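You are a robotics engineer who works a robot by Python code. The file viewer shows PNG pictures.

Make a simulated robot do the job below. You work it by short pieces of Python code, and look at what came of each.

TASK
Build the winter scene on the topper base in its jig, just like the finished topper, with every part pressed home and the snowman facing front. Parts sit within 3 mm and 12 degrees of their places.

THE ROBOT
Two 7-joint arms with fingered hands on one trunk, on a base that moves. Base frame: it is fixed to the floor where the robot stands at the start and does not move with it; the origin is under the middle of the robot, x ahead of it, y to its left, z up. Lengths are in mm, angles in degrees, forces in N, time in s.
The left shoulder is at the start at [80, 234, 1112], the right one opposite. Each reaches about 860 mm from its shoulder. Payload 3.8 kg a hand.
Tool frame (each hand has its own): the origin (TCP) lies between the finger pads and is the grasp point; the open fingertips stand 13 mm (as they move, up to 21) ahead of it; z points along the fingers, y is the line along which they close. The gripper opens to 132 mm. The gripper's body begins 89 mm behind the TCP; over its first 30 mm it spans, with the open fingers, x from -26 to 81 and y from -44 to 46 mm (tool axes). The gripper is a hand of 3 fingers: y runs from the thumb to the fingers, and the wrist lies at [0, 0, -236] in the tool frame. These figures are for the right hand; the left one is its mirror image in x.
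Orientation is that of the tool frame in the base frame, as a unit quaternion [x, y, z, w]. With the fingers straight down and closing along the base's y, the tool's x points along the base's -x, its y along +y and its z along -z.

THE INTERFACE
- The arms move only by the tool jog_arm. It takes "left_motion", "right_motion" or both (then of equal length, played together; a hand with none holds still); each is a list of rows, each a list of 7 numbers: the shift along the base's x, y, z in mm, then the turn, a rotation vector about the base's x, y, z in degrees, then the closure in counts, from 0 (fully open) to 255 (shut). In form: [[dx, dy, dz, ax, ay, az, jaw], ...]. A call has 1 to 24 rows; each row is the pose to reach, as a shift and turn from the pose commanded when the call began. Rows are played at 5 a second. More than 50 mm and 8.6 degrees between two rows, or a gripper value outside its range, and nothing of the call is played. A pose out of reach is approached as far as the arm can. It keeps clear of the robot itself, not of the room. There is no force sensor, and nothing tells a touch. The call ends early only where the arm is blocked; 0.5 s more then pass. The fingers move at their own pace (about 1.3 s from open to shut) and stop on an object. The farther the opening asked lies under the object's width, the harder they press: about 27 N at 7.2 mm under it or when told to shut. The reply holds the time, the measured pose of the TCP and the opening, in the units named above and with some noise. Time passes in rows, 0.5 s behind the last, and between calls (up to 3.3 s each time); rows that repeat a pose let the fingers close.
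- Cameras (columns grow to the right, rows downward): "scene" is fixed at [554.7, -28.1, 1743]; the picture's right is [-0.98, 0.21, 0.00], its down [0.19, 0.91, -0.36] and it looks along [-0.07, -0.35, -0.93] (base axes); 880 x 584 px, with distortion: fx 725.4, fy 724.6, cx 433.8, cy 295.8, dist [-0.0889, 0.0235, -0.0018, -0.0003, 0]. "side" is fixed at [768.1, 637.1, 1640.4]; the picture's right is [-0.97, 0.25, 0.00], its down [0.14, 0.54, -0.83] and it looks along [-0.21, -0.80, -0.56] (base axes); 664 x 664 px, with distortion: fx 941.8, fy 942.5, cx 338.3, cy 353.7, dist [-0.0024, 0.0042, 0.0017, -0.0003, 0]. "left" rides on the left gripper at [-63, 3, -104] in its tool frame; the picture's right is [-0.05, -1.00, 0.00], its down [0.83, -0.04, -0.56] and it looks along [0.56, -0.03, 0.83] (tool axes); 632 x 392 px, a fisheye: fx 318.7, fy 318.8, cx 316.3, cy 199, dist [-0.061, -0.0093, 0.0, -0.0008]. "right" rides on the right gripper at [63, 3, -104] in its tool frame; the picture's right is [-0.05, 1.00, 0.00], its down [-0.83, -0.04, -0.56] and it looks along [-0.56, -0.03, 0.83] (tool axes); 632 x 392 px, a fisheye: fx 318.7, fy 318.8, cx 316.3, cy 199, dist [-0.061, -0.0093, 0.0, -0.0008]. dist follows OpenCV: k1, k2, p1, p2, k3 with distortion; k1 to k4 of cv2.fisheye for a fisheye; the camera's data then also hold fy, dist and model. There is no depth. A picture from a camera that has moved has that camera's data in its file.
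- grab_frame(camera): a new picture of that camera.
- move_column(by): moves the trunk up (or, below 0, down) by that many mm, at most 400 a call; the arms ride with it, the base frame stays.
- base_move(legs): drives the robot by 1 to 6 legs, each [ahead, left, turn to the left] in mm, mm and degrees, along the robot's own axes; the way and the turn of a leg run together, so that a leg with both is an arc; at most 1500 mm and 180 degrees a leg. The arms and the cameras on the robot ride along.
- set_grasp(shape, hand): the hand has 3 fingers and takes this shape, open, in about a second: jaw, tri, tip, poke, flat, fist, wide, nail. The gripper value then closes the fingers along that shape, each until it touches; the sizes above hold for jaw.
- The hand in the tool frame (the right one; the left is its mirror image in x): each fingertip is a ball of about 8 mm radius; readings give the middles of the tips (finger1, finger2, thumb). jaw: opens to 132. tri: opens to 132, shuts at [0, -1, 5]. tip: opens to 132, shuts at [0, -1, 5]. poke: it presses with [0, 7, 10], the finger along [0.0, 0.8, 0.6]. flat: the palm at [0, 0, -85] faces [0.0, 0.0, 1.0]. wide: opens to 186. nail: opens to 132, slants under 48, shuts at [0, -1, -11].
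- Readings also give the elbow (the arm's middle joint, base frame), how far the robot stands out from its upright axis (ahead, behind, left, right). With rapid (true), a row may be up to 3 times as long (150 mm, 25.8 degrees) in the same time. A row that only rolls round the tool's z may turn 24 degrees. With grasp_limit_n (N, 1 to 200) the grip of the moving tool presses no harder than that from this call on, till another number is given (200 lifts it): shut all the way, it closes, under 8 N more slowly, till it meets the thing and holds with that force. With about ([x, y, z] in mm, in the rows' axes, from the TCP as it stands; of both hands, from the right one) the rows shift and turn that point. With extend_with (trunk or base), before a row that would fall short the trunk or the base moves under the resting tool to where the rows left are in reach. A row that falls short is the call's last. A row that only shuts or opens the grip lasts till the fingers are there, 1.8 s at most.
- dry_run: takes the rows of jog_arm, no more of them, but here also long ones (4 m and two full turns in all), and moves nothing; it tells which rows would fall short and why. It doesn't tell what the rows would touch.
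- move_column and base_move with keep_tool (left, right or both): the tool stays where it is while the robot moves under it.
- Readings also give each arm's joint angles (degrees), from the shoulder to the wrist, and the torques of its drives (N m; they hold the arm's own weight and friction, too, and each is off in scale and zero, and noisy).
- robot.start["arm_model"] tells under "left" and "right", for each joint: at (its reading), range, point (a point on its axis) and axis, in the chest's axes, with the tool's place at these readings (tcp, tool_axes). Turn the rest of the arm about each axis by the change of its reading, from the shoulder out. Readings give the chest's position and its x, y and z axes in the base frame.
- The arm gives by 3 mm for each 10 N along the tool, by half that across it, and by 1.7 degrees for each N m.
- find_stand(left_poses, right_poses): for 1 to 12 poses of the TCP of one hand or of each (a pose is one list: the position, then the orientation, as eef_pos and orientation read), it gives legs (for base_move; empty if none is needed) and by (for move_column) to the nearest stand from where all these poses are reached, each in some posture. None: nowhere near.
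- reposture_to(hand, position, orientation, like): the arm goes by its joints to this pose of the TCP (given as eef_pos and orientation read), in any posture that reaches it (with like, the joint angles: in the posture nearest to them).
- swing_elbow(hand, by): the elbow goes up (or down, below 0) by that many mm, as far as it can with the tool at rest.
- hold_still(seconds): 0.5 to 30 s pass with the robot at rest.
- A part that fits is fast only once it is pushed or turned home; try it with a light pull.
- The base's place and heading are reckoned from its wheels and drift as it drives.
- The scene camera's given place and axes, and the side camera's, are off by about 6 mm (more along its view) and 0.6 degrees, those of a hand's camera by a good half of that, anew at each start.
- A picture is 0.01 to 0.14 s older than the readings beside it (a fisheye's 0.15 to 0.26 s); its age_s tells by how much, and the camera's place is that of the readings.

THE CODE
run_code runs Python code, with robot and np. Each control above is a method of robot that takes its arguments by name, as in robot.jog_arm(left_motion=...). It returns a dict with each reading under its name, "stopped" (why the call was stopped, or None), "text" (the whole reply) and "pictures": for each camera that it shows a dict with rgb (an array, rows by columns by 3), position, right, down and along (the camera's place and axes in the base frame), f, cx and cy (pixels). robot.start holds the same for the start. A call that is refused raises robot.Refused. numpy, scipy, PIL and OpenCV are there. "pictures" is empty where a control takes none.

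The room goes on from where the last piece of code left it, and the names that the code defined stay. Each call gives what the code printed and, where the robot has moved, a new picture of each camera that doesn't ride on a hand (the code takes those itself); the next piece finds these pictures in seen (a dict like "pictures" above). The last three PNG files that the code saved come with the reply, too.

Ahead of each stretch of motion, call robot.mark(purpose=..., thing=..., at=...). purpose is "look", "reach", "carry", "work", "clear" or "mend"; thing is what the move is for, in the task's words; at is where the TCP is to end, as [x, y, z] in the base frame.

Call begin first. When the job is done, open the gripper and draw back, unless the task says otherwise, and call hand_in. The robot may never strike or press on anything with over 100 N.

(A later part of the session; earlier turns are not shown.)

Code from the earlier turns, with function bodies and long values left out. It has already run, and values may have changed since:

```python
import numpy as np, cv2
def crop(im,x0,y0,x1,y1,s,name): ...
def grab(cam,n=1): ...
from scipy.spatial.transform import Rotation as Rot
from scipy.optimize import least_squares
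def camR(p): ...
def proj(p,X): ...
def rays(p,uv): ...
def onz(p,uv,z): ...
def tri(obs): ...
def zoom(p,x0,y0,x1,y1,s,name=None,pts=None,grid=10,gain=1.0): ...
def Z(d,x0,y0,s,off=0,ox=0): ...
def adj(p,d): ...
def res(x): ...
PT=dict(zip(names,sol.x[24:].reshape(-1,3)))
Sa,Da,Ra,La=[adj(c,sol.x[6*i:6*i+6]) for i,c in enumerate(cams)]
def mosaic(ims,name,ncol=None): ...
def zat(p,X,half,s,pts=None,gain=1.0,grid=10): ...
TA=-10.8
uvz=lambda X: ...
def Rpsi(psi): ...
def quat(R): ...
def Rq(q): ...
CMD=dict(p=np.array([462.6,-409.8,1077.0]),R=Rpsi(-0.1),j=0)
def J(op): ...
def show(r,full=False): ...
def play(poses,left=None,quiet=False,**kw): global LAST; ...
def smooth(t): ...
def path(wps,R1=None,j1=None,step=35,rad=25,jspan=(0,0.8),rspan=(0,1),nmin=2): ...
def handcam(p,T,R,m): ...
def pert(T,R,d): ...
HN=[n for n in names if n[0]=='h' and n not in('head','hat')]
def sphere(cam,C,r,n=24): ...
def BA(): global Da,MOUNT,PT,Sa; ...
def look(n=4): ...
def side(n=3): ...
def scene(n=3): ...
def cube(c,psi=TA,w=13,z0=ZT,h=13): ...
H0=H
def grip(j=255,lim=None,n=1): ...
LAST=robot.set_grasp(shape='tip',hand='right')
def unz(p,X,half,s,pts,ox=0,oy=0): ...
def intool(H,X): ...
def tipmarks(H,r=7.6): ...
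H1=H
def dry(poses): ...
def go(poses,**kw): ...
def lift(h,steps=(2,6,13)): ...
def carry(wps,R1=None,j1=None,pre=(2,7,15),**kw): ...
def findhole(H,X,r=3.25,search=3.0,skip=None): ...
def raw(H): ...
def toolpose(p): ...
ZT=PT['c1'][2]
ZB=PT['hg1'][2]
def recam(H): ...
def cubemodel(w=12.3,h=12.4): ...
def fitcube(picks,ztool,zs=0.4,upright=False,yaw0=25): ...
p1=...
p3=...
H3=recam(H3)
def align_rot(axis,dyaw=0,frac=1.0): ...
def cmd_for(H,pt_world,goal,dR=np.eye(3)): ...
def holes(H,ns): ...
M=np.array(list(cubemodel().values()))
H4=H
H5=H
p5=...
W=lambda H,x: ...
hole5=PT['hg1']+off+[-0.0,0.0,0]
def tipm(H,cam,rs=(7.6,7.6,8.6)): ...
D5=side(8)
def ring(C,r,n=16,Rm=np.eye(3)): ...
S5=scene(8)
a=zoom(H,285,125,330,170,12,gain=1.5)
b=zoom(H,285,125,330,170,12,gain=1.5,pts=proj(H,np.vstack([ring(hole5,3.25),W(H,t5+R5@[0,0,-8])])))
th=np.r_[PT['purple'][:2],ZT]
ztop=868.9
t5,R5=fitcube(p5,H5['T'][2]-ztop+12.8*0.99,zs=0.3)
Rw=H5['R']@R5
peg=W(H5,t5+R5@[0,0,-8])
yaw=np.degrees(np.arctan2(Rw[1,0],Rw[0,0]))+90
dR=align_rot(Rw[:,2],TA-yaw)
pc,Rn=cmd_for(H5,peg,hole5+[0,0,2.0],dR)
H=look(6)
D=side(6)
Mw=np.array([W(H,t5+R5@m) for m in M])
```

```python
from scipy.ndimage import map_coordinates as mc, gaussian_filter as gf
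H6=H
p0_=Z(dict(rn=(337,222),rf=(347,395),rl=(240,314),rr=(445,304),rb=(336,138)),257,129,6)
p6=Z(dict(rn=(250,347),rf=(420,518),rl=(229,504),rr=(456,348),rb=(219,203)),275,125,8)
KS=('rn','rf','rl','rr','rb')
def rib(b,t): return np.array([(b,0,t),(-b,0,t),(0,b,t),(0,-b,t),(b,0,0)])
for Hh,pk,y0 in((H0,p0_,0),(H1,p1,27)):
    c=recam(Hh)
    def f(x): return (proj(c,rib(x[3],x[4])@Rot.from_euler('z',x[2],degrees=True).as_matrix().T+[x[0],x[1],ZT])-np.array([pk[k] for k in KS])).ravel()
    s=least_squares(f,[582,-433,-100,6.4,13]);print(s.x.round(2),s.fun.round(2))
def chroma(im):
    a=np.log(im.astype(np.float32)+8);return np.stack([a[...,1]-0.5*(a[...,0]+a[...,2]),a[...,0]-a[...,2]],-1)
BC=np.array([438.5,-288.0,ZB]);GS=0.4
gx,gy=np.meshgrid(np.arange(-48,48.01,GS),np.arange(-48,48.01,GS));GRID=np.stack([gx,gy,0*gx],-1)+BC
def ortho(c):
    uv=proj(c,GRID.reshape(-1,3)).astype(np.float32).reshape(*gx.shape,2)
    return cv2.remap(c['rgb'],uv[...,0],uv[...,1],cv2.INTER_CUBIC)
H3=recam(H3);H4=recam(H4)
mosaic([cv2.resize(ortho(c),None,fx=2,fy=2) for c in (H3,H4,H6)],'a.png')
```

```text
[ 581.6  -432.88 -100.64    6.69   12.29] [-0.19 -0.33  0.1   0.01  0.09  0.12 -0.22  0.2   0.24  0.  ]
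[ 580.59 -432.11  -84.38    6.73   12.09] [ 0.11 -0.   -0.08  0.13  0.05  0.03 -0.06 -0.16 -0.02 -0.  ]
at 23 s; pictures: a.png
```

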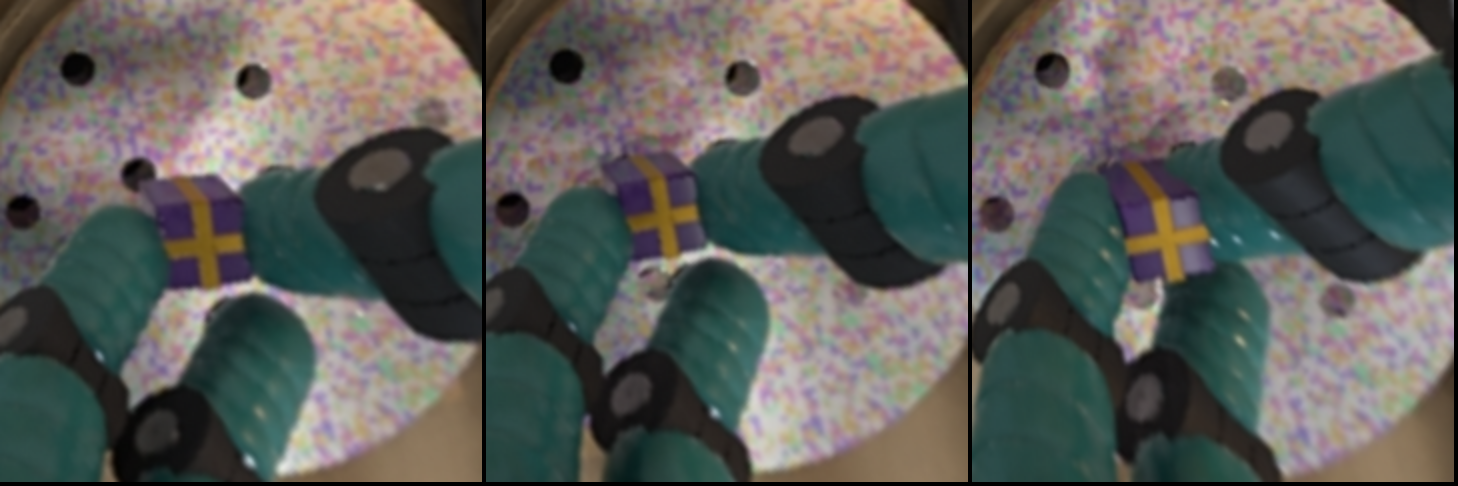

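```python
def band(o): 
    c=chroma(o);return np.stack([gf(c[...,k],1.0)-gf(c[...,k],5) for k in range(2)],-1)
def validmask(o):
    a=o.astype(np.float32);g=gf(a,(3,3,0))
    teal=(g[...,1]>g[...,0]*1.06);dark=g.mean(2)<45
    tex=np.sqrt(gf((band(o)**2).sum(-1),5))
    bad=cv2.dilate((teal|dark).astype(np.uint8),np.ones((11,11)))>0
    return (~bad)&(np.hypot(gx,gy)<46)
o=ortho(H4);REF=band(o);RM=validmask(o)
def locate(H,ref=None,rm=None,verbose=True,excl=()):
    """pose of the tool locked to the base texture (x,y,z,yaw free; tilt with prior)"""
    ref=REF if ref is None else ref;rm=RM if rm is None else rm
    T0,R0_=H.get('Tr',H['T']),H.get('Rr',H['R']);x=np.zeros(6)
    cam=lambda x:handcam(H,*pert(T0,R0_,x),MOUNT)
    o=ortho(cam(x));m=rm&validmask(o)
    b=np.clip(band(o),-.08,.08);rf=np.clip(ref,-.08,.08)*m[...,None]
    cc=sum(cv2.matchTemplate(np.pad(b[...,k],10).astype(np.float32),rf[...,k].astype(np.float32),cv2.TM_CCORR) for k in range(2))
    iy,ix=np.unravel_index(cc.argmax(),cc.shape);x[0]=-(ix-10)*GS;x[1]=-(iy-10)*GS
    for it in range(6):
        o=ortho(cam(x));b=band(o);m=rm&validmask(o)
        ncc=gf((b*ref).sum(-1),6)/np.sqrt(gf((b*b).sum(-1),6)*gf((ref*ref).sum(-1),6)+1e-12)
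        m&=(ncc>0.5)&(np.abs(b).max(-1)<0.2)&(np.abs(ref).max(-1)<0.2)
        gain=(b[m]*ref[m]).sum()/(ref[m]**2).sum();r=(b/gain-ref)[m].ravel()
        Jm=[]
        for k in range(6):
            d=np.zeros(6);d[k]=0.15 if k<3 else 0.07
            Jm.append(((band(ortho(cam(x+d)))-band(ortho(cam(x-d))))/gain/(2*d[k]))[m].ravel())
        Jm=np.array(Jm).T;sg=r.std()*5;Pr=np.diag(1/np.array([2,2,.5,.08,.08,.3])**2)
        x=x-np.linalg.solve(Jm.T@Jm/sg**2+Pr,Jm.T@r/sg**2+Pr@x)
    if verbose: print('locate',x.round(2),'px',m.sum(),'ncc',ncc[m].mean().round(2))
    c=cam(x);c['Tr'],c['Rr']=T0,R0_;c['T'],c['R']=pert(T0,R0_,x);return c
H3l=locate(H3);H5l=locate(H5);H6l=locate(H6)
for c in (H4,H3l,H5l,H6l): print([ (findhole(c,PT[n])[0]-PT[n])[:2].round(2).tolist() for n in('hl1','hl2','hsnow')])
HOLE={n:PT[n].copy() for n in HN};HOLE['hg1']=findhole(H3l,PT['hg1'])[0];print(HOLE['hg1'])
def fitrib(H,pk,sidept=None,zt=None,keys=KS,b=6.7,t=12.2,yaw0=-100):
    P=rib(b,t)[[KS.index(k) for k in keys]];uv=np.array([pk[k] for k in keys])
    def pose(x): return x[:3],Rot.from_euler('zxy',x[3:],degrees=True).as_matrix()
    def f(x):
        p,R=pose(x);r=[((proj(H,P@R.T+p)-uv)/0.25).ravel(),x[4:]/10]
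        if sidept is not None: r.append((proj(Da,p+R@[0,0,t])[0]-sidept)/0.4)
        if zt is not None: r.append([(x[2]-zt)/0.4])
        return np.concatenate(r)
    s=least_squares(f,np.r_[H['T']-[0,0,12],yaw0,0,0]);p,R=pose(s.x)
    print('bottom',p.round(2),'yaw',round(s.x[3]+90,1),'axis',R[:,2].round(3),'peg8',(p-8*R[:,2]).round(2),'res',np.abs(s.fun).max().round(1));return p,R
print('H4 (from H3 picks)');fitrib(H4,p3,keys=('rn','rf','rl','rb'));fitrib(H4,p3,keys=('rn','rf','rl','rb'),zt=H4['T'][2]-15.6)
print('H5');fitrib(H5l,p5);fitrib(H5l,p5,np.array([412.9,408.3]))
print('H6');fitrib(H6l,p6);pb,Rb=fitrib(H6l,p6,np.array([412.1,406.5]))
```

```text
locate [ 0.71 -0.34  0.04 -0.37  0.15 -0.23] px 11346 ncc 0.95
locate [ 0.45  0.47 -0.65 -0.34  0.14 -0.4 ] px 13155 ncc 0.94
locate [ 0.44 -0.65 -0.64 -0.51  0.23 -0.45] px 12170 ncc 0.94
[[0.2, -0.6], [0.2, -0.2], [-0.1, -0.5]]
[[0.2, -0.3], [0.1, -0.3], [-0.1, -0.5]]
[[0.2, -0.3], [0.1, -0.2], [-0.1, -0.6]]
[[-0.2, -0.2], [0.2, -0.3], [0.0, -0.6]]
[ 418.242473   -302.05418815  848.0573286 ]
H4 (from H3 picks)
bottom [ 419.45 -300.15  854.34] yaw -11.6 axis [0.017 0.046 0.999] peg8 [ 419.32 -300.52  846.35] res 6.6
bottom [ 418.17 -301.58  858.66] yaw -11.7 axis [0.004 0.036 0.999] peg8 [ 418.13 -301.87  850.66] res 7.8
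H5
bottom [ 418.28 -302.24  855.98] yaw -7.3 axis [0.03  0.198 0.98 ] peg8 [ 418.03 -303.82  848.14] res 2.2
bottom [ 418.   -302.52  856.76] yaw -7.3 axis [0.03  0.196 0.98 ] peg8 [ 417.76 -304.09  848.91] res 2.0
H6
bottom [ 419.81 -302.03  856.59] yaw -11.9 axis [-0.01   0.028  1.   ] peg8 [ 419.89 -302.25  848.6 ] res 2.5
bottom [ 419.27 -302.64  857.76] yaw -11.8 axis [-0.01   0.025  1.   ] peg8 [ 419.35 -302.84  849.76] res 3.3
at 23 s; pictures: none, as the robot has not moved
```

```python
pegT=(np.array([419.55,-302.6,849.0])-H6l['T'])@H6l['R']   # peg tip in tool frame
def nudge(d,n=2,**kw):
    p=CMD['p'].copy();d=np.array(d,float);return play([(p+d*(i+1)/n,CMD['R'],CMD['j']) for i in range(n)],**kw)
d=HOLE['hg1']-W(H6l,pegT);nudge([d[0],d[1],0.3],1)
H=locate(look());print('peg',W(H,pegT).round(2),'hole',HOLE['hg1'].round(2))
def shift_in_hand(Ha,Hb,box):
    x0,y0,x1,y1=box
    a=cv2.resize(chroma(Ha['rgb'])[y0:y1,x0:x1,1],None,fx=8,fy=8,interpolation=cv2.INTER_CUBIC);b=cv2.resize(chroma(Hb['rgb'])[y0-12:y1+12,x0-12:x1+12,1],None,fx=8,fy=8,interpolation=cv2.INTER_CUBIC)
    cc=cv2.matchTemplate(b,a,cv2.TM_CCOEFF_NORMED);iy,ix=np.unravel_index(cc.argmax(),cc.shape);return (ix/8-12,iy/8-12,round(float(cc.max()),2))
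print(shift_in_hand(H6,H,(306,168,328,188)),shift_in_hand(H6,H,(297,147,310,166)))
```

```text
t 23.8 stop None pos [422.1, -299.6, 866.9] err [-0.7 -1.3  0.2] rot [ 0.1  -0.31  0.33] open 3.1
   tips [[12.1, 9.6, 4.0], [-11.8, 2.9, 4.3], [0.5, -7.9, 3.1]] elbow [423.5, -48.7, 1157.5] q [130.8, -7.3, 119.2, 131.9, 88.7, 89.2, -50.2] tau [13.31, 2.13, -4.95, 0.67, 0.12, 0.02, -0.02]
locate [ 0.6   0.44 -1.79 -0.08  0.08 -0.32] px 12724 ncc 0.94
peg [ 418.19 -301.86  848.68] hole [ 418.24 -302.05  848.06]
(np.float64(0.0), np.float64(0.0), 1.0) (np.float64(0.0), np.float64(-0.25), 0.99)
at 24 s; pictures: scene, side
```

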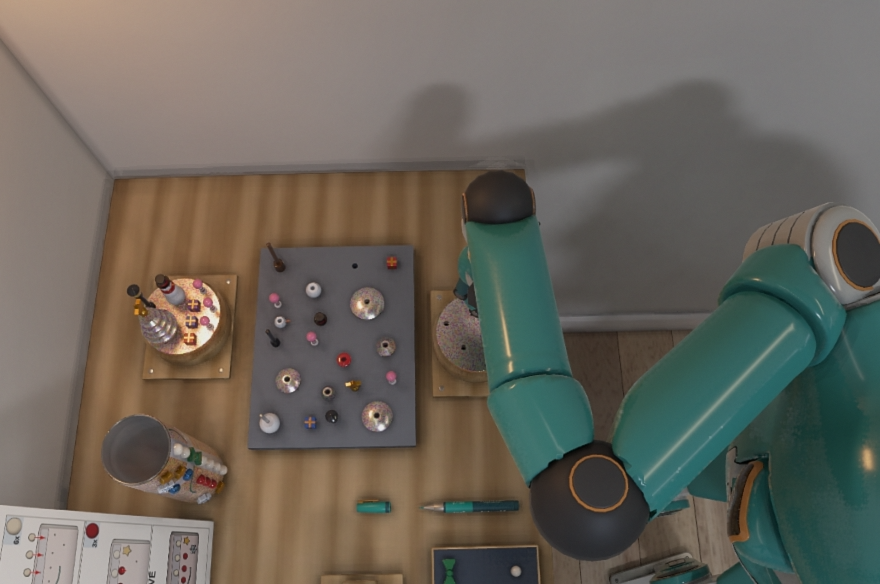

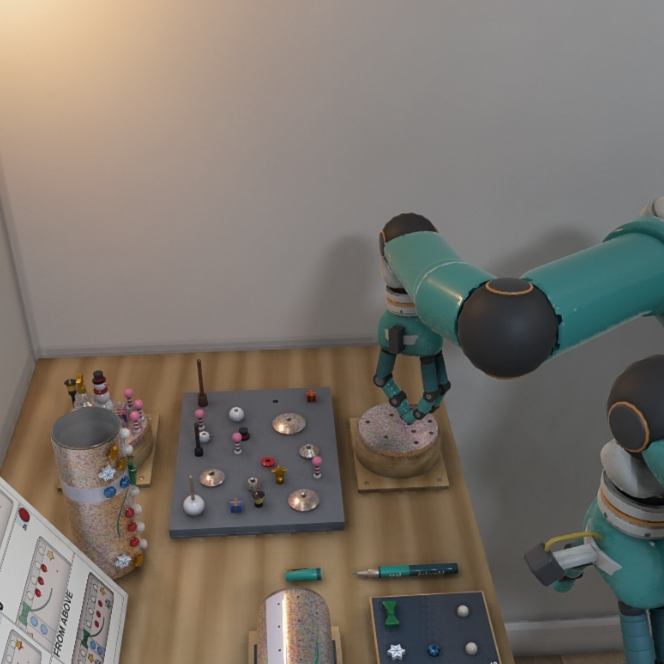

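```python
robot.mark(purpose="carry",thing="purple present",at=(CMD['p']-[0,0,4]).round(1).tolist())
nudge([0,-0.15,-3.0],3)
H=locate(look());print('peg',W(H,pegT).round(2),'hole',HOLE['hg1'].round(2))
print(shift_in_hand(H6,H,(306,168,328,188)),shift_in_hand(H6,H,(297,147,310,166)))
mosaic([zoom(H,275,125,355,215,6,gain=1.6),zat(side(),PT['hg1']+[0,0,10],20,12,gain=1.5)],'a.png')
```

```text
t 24.6 stop None pos [422.0, -298.5, 863.4] err [-0.8 -0.1 -0.3] rot [ 0.1  -0.31  0.33] open 3.1
   tips [[12.1, 9.6, 4.0], [-11.8, 2.9, 4.3], [0.5, -7.9, 3.1]] elbow [425.6, -42.6, 1152.0] q [130.4, -7.4, 119.5, 132.0, 89.3, 89.0, -50.4] tau [13.51, 2.53, -5.04, 1.76, -0.1, -0.01, -0.07]
locate [ 0.68 -0.22  0.89 -0.1   0.11 -0.31] px 12640 ncc 0.94
peg [ 418.2  -301.82  847.23] hole [ 418.24 -302.05  848.06]
(np.float64(0.0), np.float64(0.0), 1.0) (np.float64(0.0), np.float64(-0.125), 1.0)
at 25 s; pictures: scene, side, a.png
```

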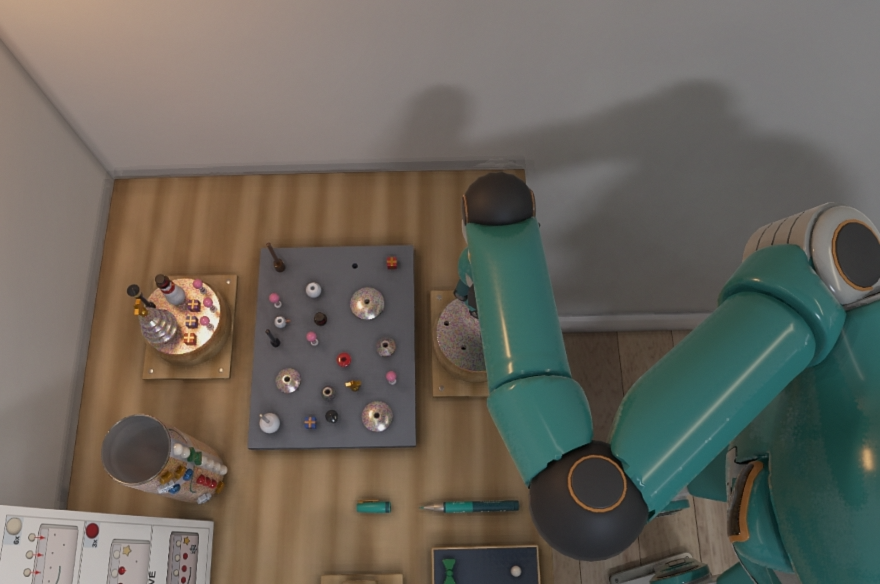

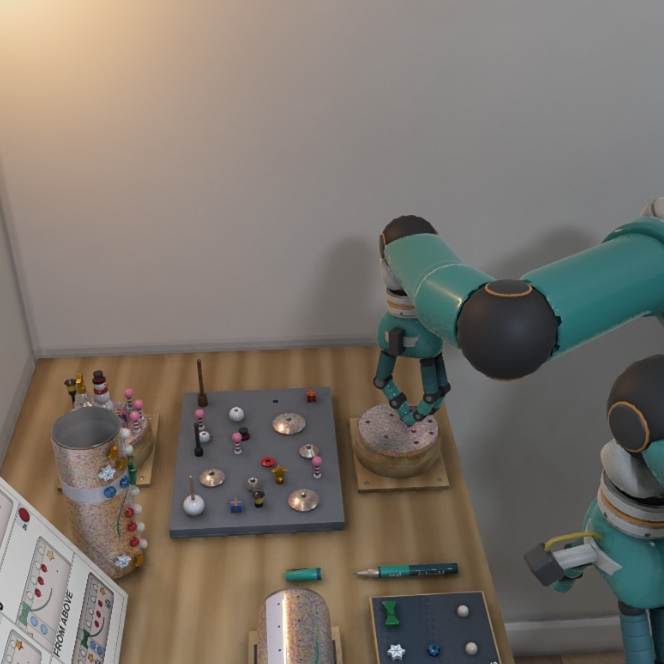

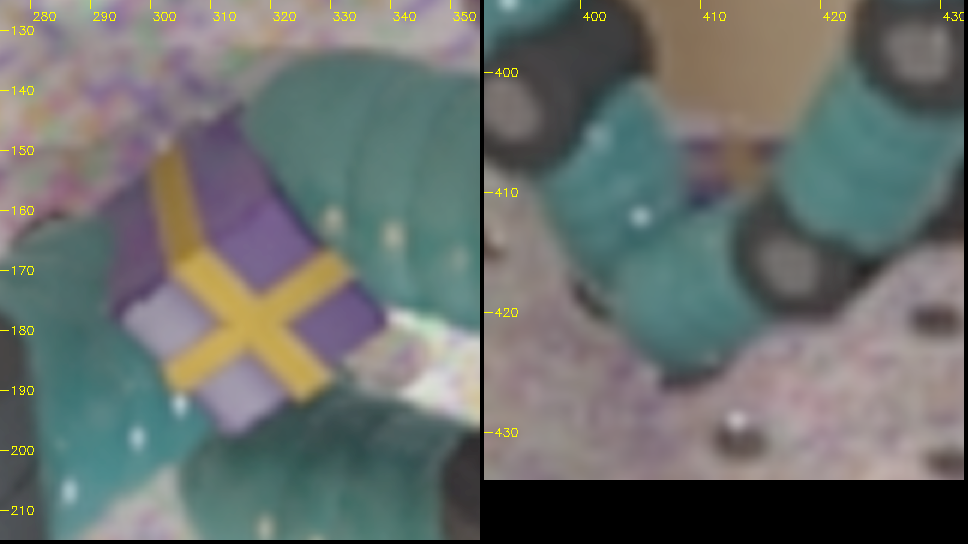

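```python
nudge([0,0,-3.0],3)
H=locate(look());print('peg',W(H,pegT).round(2),'hole',HOLE['hg1'].round(2),'T',H['T'].round(2),CMD['p'].round(2))
print(shift_in_hand(H6,H,(306,168,328,188)),shift_in_hand(H6,H,(297,147,310,166)))
print([ (W(H,np.array(c))[2]-ZB).round(1) for c in LAST['right_fingertips']])
mosaic([zoom(H,275,125,355,215,6,gain=1.6),zat(side(),PT['hg1']+[0,0,10],20,12,gain=1.5)],'a.png')
```

```text
t 25.5 stop None pos [422.7, -299.6, 863.8] err [-0.1 -1.2  3.1] rot [-0.09 -0.14  0.35] open 3.0
   tips [[12.1, 9.6, 4.0], [-11.8, 2.9, 4.3], [-0.3, -7.0, 2.5]] elbow [420.9, -46.1, 1149.3] q [130.2, -7.5, 119.6, 131.8, 89.4, 88.9, -50.1] tau [12.0, 1.52, -2.55, 1.18, 0.27, 0.26, -0.09]
locate [ 0.94  0.1  -1.2  -0.    0.08 -0.17] px 12480 ncc 0.94
peg [ 418.66 -302.01  845.33] hole [ 418.24 -302.05  848.06] T [ 423.38 -299.03  862.17] [ 422.8  -298.4   860.73]
(np.float64(2.875), np.float64(-1.25), 0.99) (np.float64(2.0), np.float64(-0.5), 0.97)
[np.float64(9.9), np.float64(11.7), np.float64(10.8)]
at 26 s; pictures: scene, side, a.png
```

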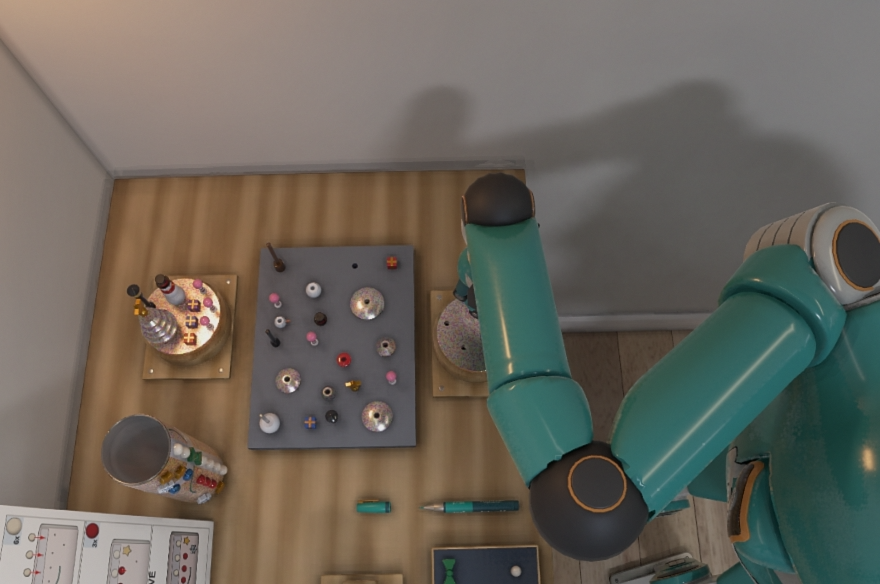

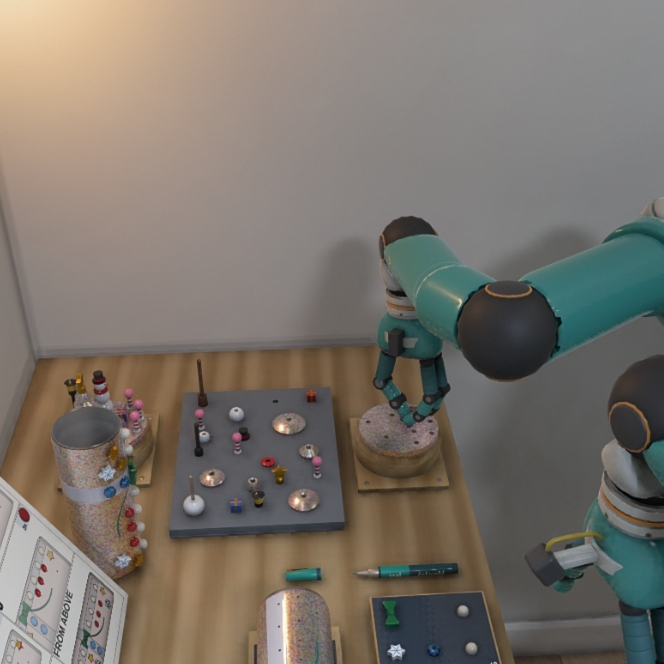

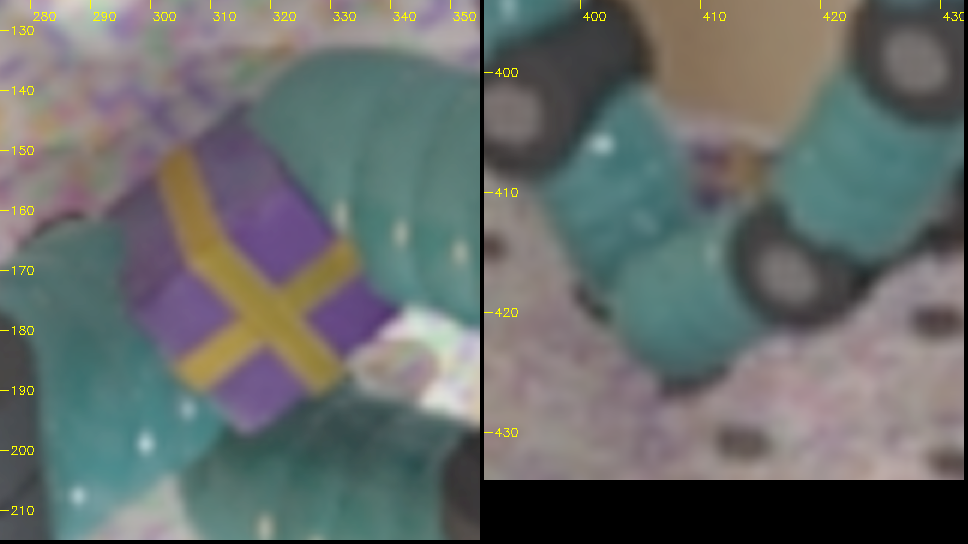

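```python
H7=H
p7=Z(dict(rn=(203,250),rf=(332,380),rl=(190,377),rr=(352,260),rb=(172,158)),275,125,6)
fitrib(H7,p7);fitrib(H7,p7,np.array([392+258/12,394+176/12]))
print(HOLE['hg1'])
D7=side(8)
mosaic([zat(d,PT['hg1']+[0,0,10],16,14,gain=1.6,pts=[HOLE['hg1']]) for d in (D5,D,D7)],'a.png')
```

```text
bottom [ 419.69 -299.66  850.94] yaw -11.1 axis [-0.07   0.012  0.997] peg8 [ 420.25 -299.76  842.96] res 3.1
bottom [ 418.51 -301.09  853.57] yaw -10.9 axis [-0.07   0.004  0.998] peg8 [ 419.07 -301.12  845.59] res 3.9
[ 418.242473   -302.05418815  848.0573286 ]
at 26 s; pictures: a.png
```

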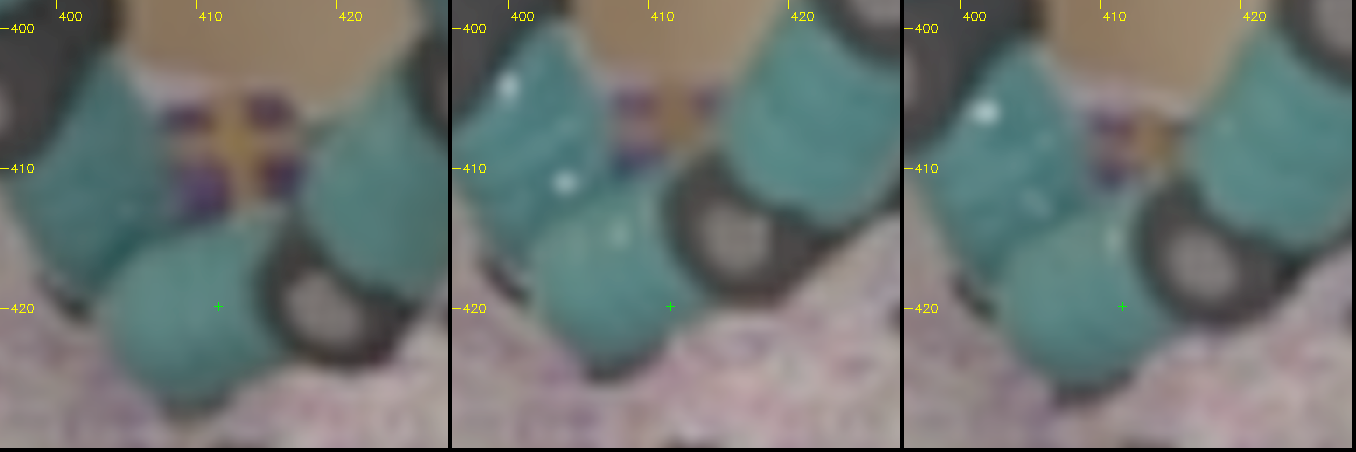

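```python
p=CMD['p'].copy()
play([(p+[0,0,2.5],CMD['R'],255),(p+[0,0,2.5],CMD['R'],J(13.5)),(p+[0,0,2.5],CMD['R'],J(13.5))])
H=locate(look());D=side()
mosaic([zoom(H,275,125,355,215,6,gain=1.6),zat(D,PT['hg1']+[0,0,10],20,12,gain=1.5)],'a.png')
```

```text
t 26.8 stop None pos [423.9, -297.6, 864.0] err [1.1 0.8 0.8] rot [ 0.1  -0.29  0.18] open 13.9
   tips [[11.5, 14.3, 4.2], [-11.9, 9.1, 3.9], [-0.3, -12.1, 1.9]] elbow [425.2, -48.5, 1151.3] q [130.4, -7.6, 119.5, 131.9, 89.4, 89.1, -50.1] tau [13.14, 3.26, -5.24, 1.49, 0.1, 0.0, -0.12]
locate [ 0.24 -0.27 -0.71 -0.23  0.14 -0.01] px 12453 ncc 0.94
at 27 s; pictures: scene, side, a.png
```

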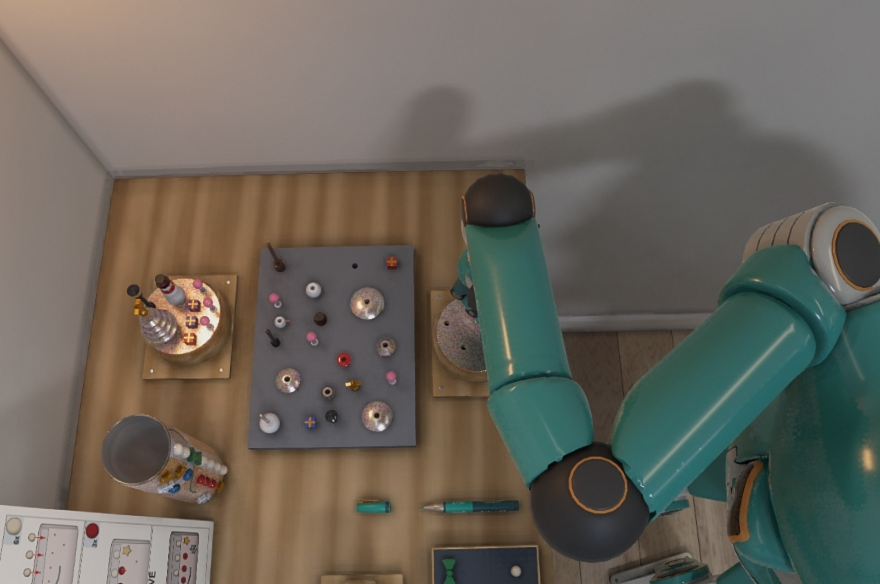

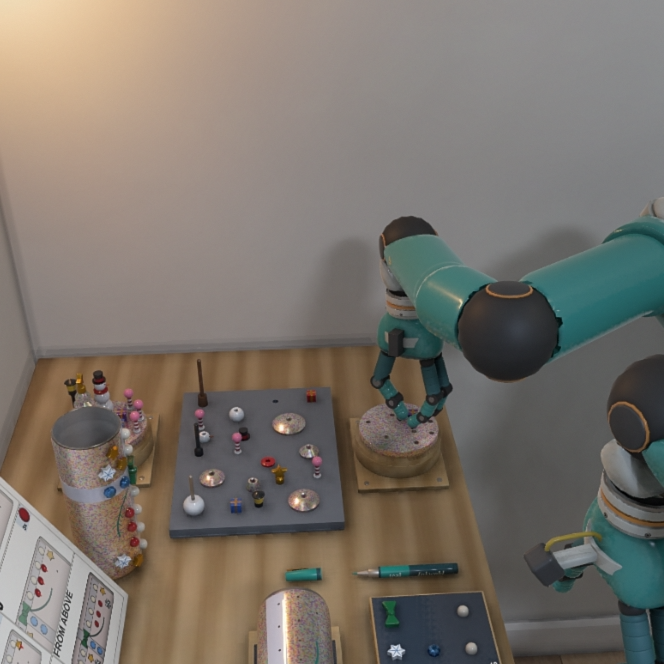

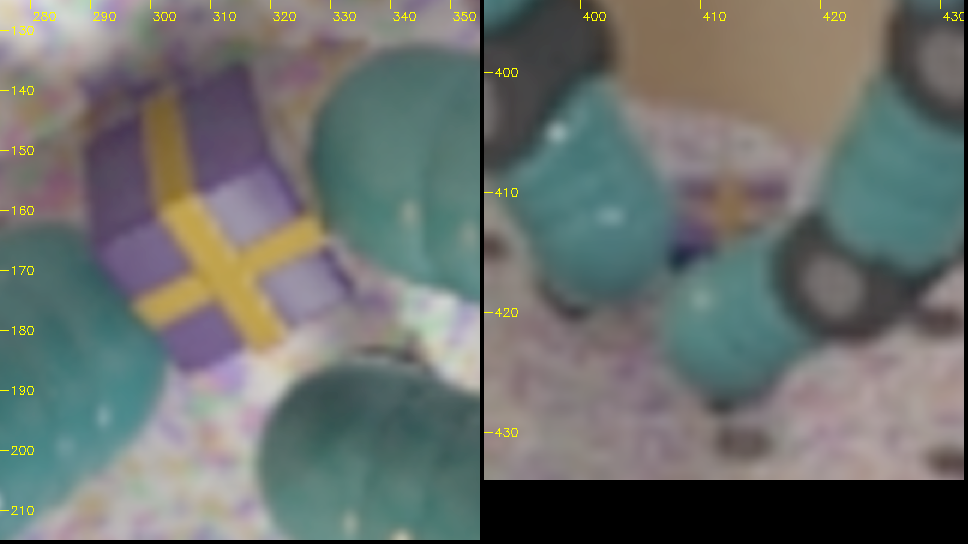

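```python
H8=H
p8=Z(dict(rn=(177,198),rf=(268,345),rl=(143,317),rr=(318,228),rb=(158,96)),275,125,6)
fitrib(H8,p8);pb,Rb=fitrib(H8,p8,np.array([392+244/12,394+208/12]))
print(HOLE['hg1'],H8['T'],intool(H8,pb))
print(onz(H8,p8['rb'],ZB))
```

```text
bottom [ 419.41 -301.05  847.8 ] yaw -21.8 axis [0.012 0.029 1.   ] peg8 [ 419.31 -301.28  839.8 ] res 5.1
bottom [ 418.63 -301.96  849.61] yaw -21.7 axis [0.011 0.024 1.   ] peg8 [ 418.54 -302.15  841.61] res 6.0
[ 418.242473   -302.05418815  848.0573286 ] [ 423.3917738  -297.82615501  862.86789896] [[ 7.85156361 -1.24539901 12.34193845]]
[[ 416.77354795 -307.48672925  848.0573286 ]]
at 27 s; pictures: none, as the robot has not moved
```

```python
hc=HOLE['hg1']
def cmd_abs(H,Tgoal,Rgoal):
    """command that brings the tool (as located in H) to Tgoal"""
    return H['cmd']['p']+(Tgoal-H['T']),Rgoal
Rg=Rpsi(90-21.7-26);Tg=hc+[0,0,17.0]-Rg@[6.3,0.3,0]
pc,_=cmd_abs(H8,Tg,Rg);print(pc,Tg)
robot.mark(purpose="work",thing="purple present",at=pc.round(1).tolist())
ps=[(CMD['p']+[0,0,1],CMD['R'],J(21))]
keep=dict(CMD);CMD.update(p=ps[0][0],j=J(21));ps+=path([pc],Rg,nmin=4);CMD.update(keep)
go(ps)
H=locate(look());print(intool(H,hc+[0,0,1.5]))
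mosaic([zoom(H,275,115,355,205,6,gain=1.6,pts=proj(H,rib(6.7,12.2)@Rot.from_euler('z',-111.7,degrees=True).as_matrix().T+hc+[0,0,1.5])),zat(side(),PT['hg1']+[0,0,10],20,12,gain=1.5)],'a.png')
```

```text
[ 422.50881619 -298.61407799  865.41646792] [ 423.10405265 -298.03609865  865.0573286 ]
t 28.4 stop None pos [423.2, -299.4, 864.7] err [ 0.7 -0.8 -0.7] rot [ 0.04 -0.11  0.26] open 22.2
   tips [[12.3, 18.1, 5.0], [-11.7, 18.3, 5.2], [0.7, -20.6, 3.9]] elbow [396.6, -4.3, 1138.0] q [130.7, -17.3, 117.6, 135.2, 91.3, 83.4, -43.0] tau [13.01, 3.74, -5.06, 1.24, 0.04, 0.04, -0.08]
locate [-0.45  1.23 -0.52 -0.26  0.12 -0.42] px 11355 ncc 0.93
[[ 5.96315467  0.2165402  15.11720715]]
at 28 s; pictures: scene, side, a.png
```

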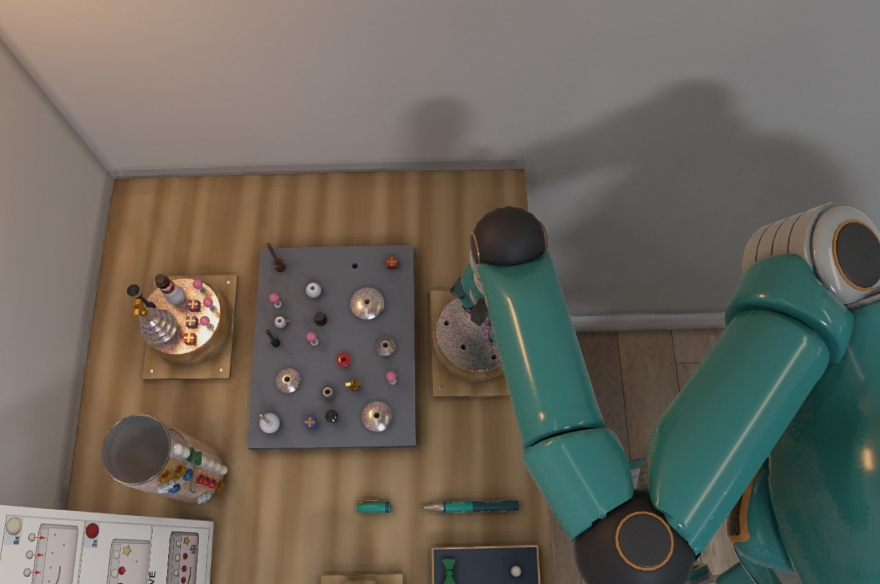

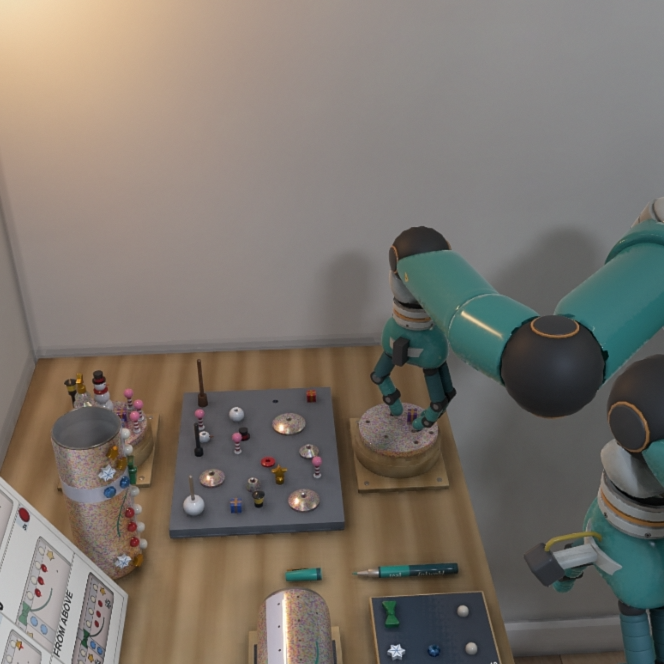

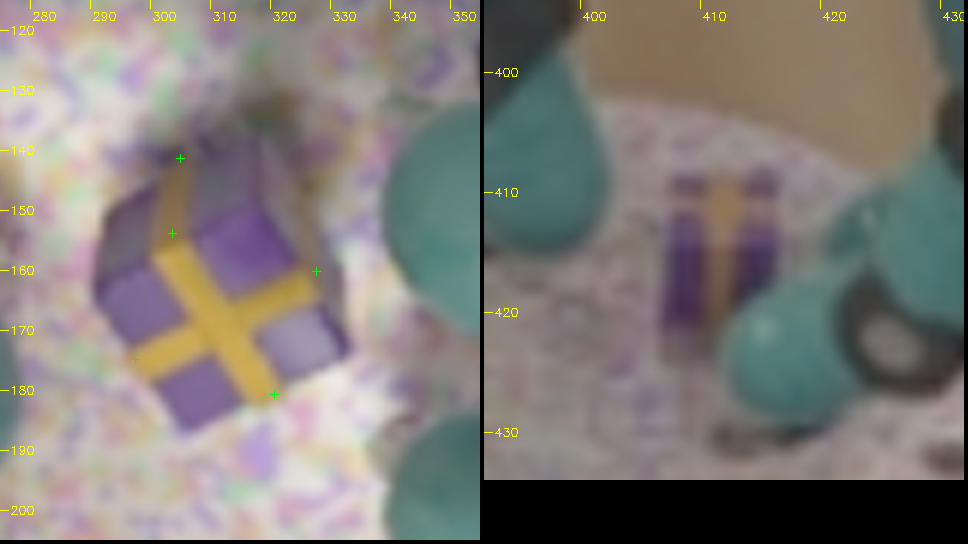

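```python
H9=H;D9=side(6)
p9=Z(dict(rn=(174,245),rf=(262,398),rl=(138,367),rr=(312,283),rb=(178,165)),275,115,6)
fitrib(H9,p9,np.array([392+240/12,394+203/12]))
grip(J(7),20,n=2)
Ha=locate(look())
dR=Rot.from_euler('z',10.9,degrees=True).as_matrix()
pc,Rn=cmd_for(Ha,hc+[0,0,8],hc+[0,0,8],dR)
go(path([pc],Rn,nmin=3)+[(pc-[0,0,d],Rn,J(7)) for d in (1.5,3,4.5,5.5)])
H=locate(look());D=side(6);print(Ha['T'],H['T'],CMD['p'])
mosaic([zoom(Ha,275,115,355,205,5,gain=1.6),zoom(H,275,115,355,205,5,gain=1.6),zat(D9,PT['hg1']+[0,0,10],18,10,gain=1.5),zat(D,PT['hg1']+[0,0,10],18,10,gain=1.5)],'a.png')
```

```text
bottom [ 418.9  -302.03  849.18] yaw -23.5 axis [0.011 0.033 0.999] peg8 [ 418.81 -302.29  841.18] res 4.4
t 29.7 stop None pos [423.3, -299.5, 864.6] err [ 0.8 -0.9 -0.8] rot [ 0.04 -0.11  0.26] open 8.0
   tips [[12.5, 14.1, 5.1], [-11.9, 3.0, 1.0], [-0.2, -7.8, 1.6]] elbow [393.8, -4.5, 1137.4] q [130.7, -17.2, 117.6, 135.2, 91.3, 83.4, -43.0] tau [13.08, 3.25, -5.09, 1.59, -0.11, 0.14, -0.03]
locate [-0.02  0.35 -0.44 -0.22  0.19 -0.  ] px 12018 ncc 0.93
t 31.6 stop None pos [423.2, -298.5, 862.6] err [ 1.3 -0.8  2.7] rot [ 0.   -0.26  0.03] open 7.2
   tips [[11.8, 12.8, 4.6], [-12.1, 8.0, 3.4], [0.6, -9.3, 2.9]] elbow [394.8, -1.1, 1133.7] q [130.0, -17.7, 117.5, 135.2, 92.0, 83.6, -53.5] tau [11.53, 2.43, -3.14, 1.56, -0.13, -0.05, -0.09]
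locate [ 0.35  0.01 -0.29 -0.31  0.26  0.01] px 12800 ncc 0.95
[ 423.33082616 -299.13310353  864.64579725] [ 423.29126414 -298.48722683  862.12035053] [ 421.86465196 -297.70459373  859.91646792]
at 32 s; pictures: scene, side, a.png
```

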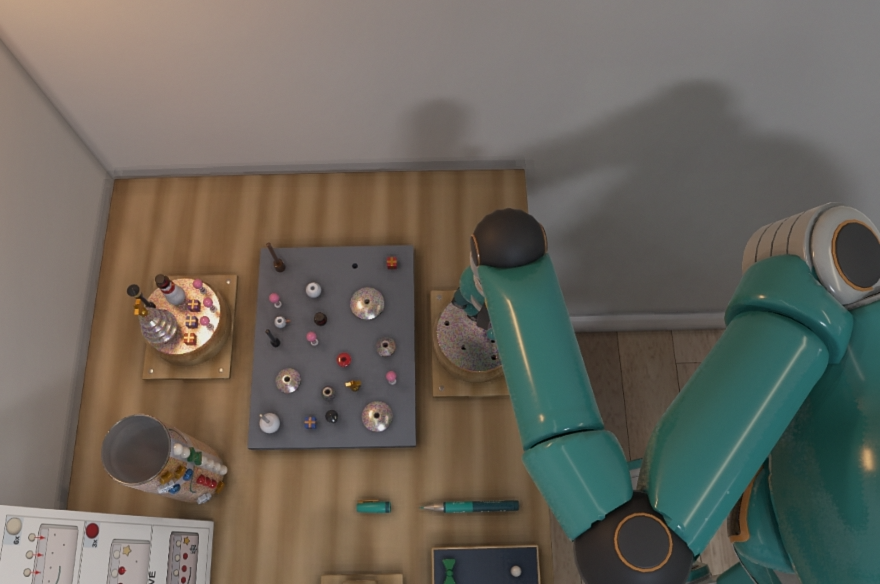

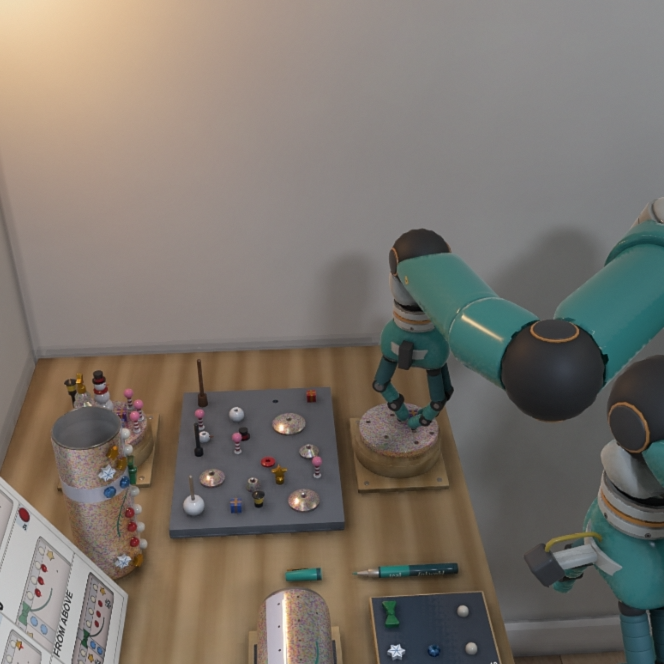

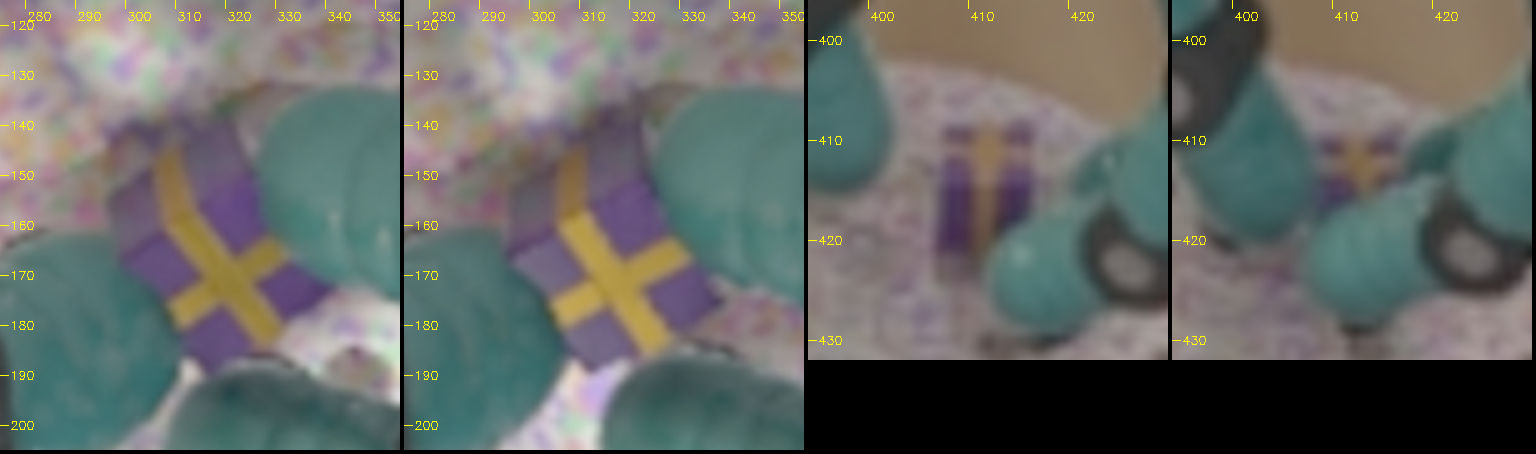

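```python
Hb=H;Db=D
nudge([0,0,5.5],4)
H=locate(look());D=side(6);print(Hb['T'],H['T'],CMD['p'])
print(shift_in_hand(Hb,H,(308,160,328,182)))
mosaic([zoom(Hb,275,115,355,205,5,gain=1.6),zoom(H,275,115,355,205,5,gain=1.6),zat(Db,PT['hg1']+[0,0,10],18,10,gain=1.5),zat(D,PT['hg1']+[0,0,10],18,10,gain=1.5)],'a.png')
```

```text
t 32.9 stop None pos [422.2, -297.3, 865.2] err [ 0.3  0.4 -0.2] rot [ 0.05 -0.1   0.03] open 8.4
   tips [[11.8, 12.8, 4.6], [-12.1, 10.4, 3.6], [0.3, -12.0, 5.0]] elbow [393.0, -3.6, 1140.5] q [131.3, -17.3, 118.0, 135.4, 91.2, 83.1, -53.6] tau [12.93, 3.49, -5.55, 1.42, -0.12, -0.11, -0.02]
locate [ 0.57 -0.69 -1.4   0.53  0.47  0.52] px 12954 ncc 0.95
[ 423.29126414 -298.48722683  862.12035053] [ 422.86472924 -298.28136154  863.70494689] [ 421.86465196 -297.70459373  865.41646792]
(np.float64(-1.5), np.float64(-1.5), 1.0)
at 33 s; pictures: scene, side, a.png
```

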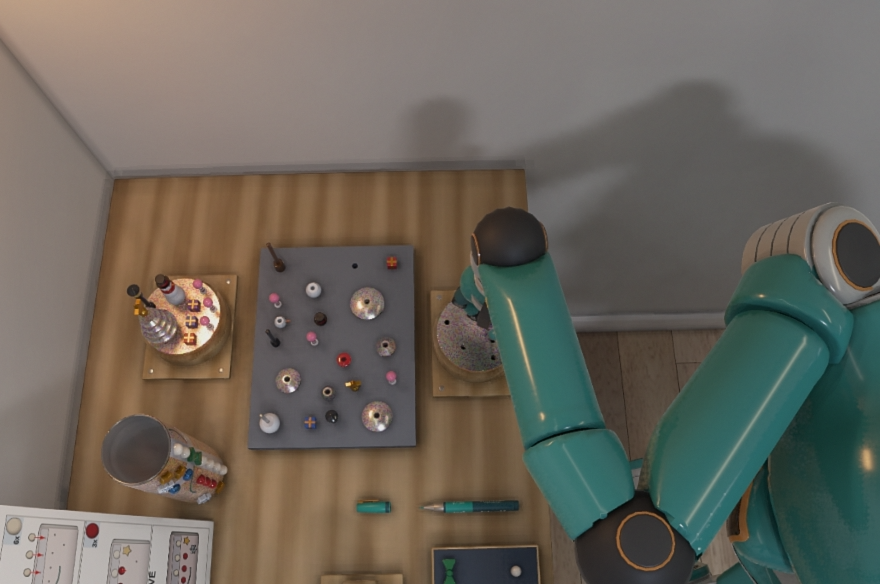

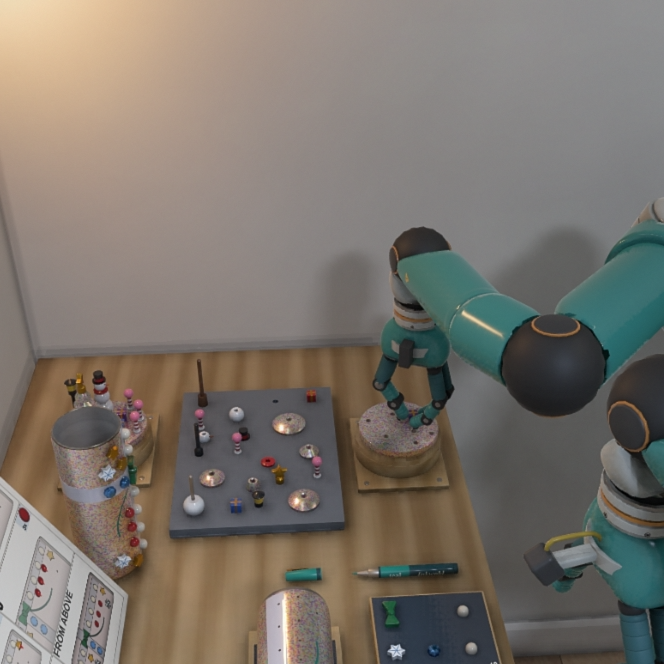

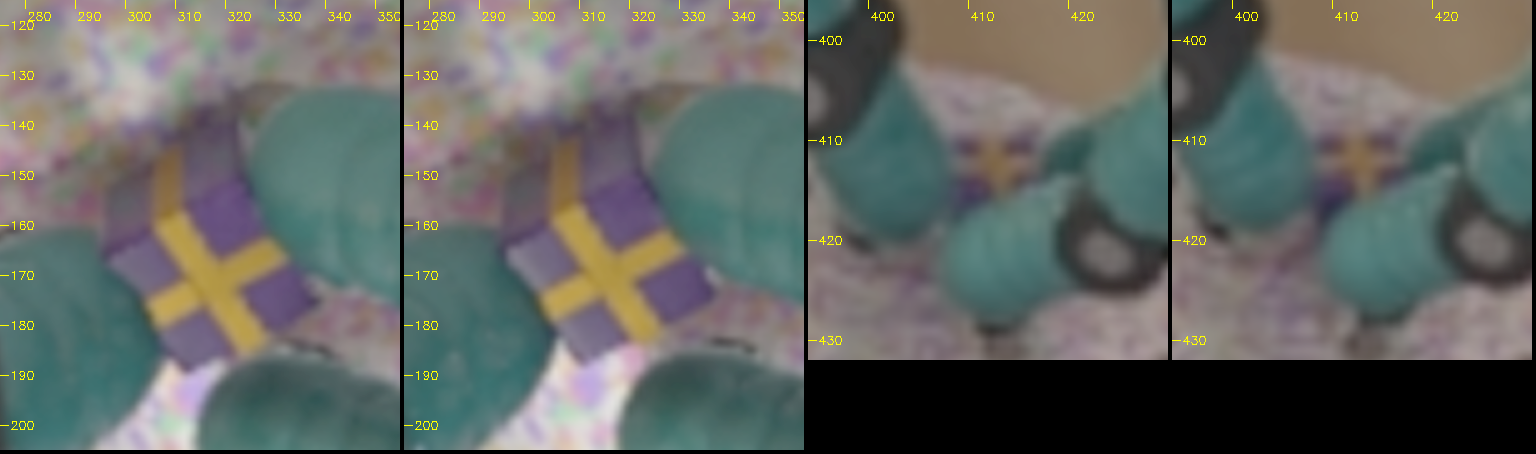

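```python
Hc=H;Dc=D
nudge([0,0,2.5],2)
H=locate(look());D=side(6);print(Hc['T'],H['T'],CMD['p'])
print(shift_in_hand(Hc,H,(308,160,328,182)))
mosaic([zoom(Hc,275,115,355,205,5,gain=1.6),zoom(H,275,115,355,205,5,gain=1.6),zat(Dc,PT['hg1']+[0,0,10],18,10,gain=1.5),zat(D,PT['hg1']+[0,0,10],18,10,gain=1.5)],'a.png')
```

```text
t 33.5 stop None pos [421.0, -297.7, 867.5] err [-0.9  0.  -0.4] rot [ 0.15 -0.31  0.03] open 7.7
   tips [[11.8, 12.8, 4.6], [-12.1, 10.4, 3.6], [0.3, -12.0, 5.0]] elbow [391.9, -4.7, 1140.1] q [131.5, -17.4, 117.8, 135.6, 90.9, 83.3, -53.7] tau [13.19, 3.46, -5.48, 1.78, -0.26, -0.03, -0.05]
locate [ 1.8  -0.29 -3.98  0.28  0.9   0.46] px 13001 ncc 0.94
[ 422.86472924 -298.28136154  863.70494689] [ 422.75958344 -298.14965461  863.44904256] [ 421.86465196 -297.70459373  867.91646792]
(np.float64(-0.25), np.float64(-0.125), 1.0)
at 34 s; pictures: scene, side, a.png
```

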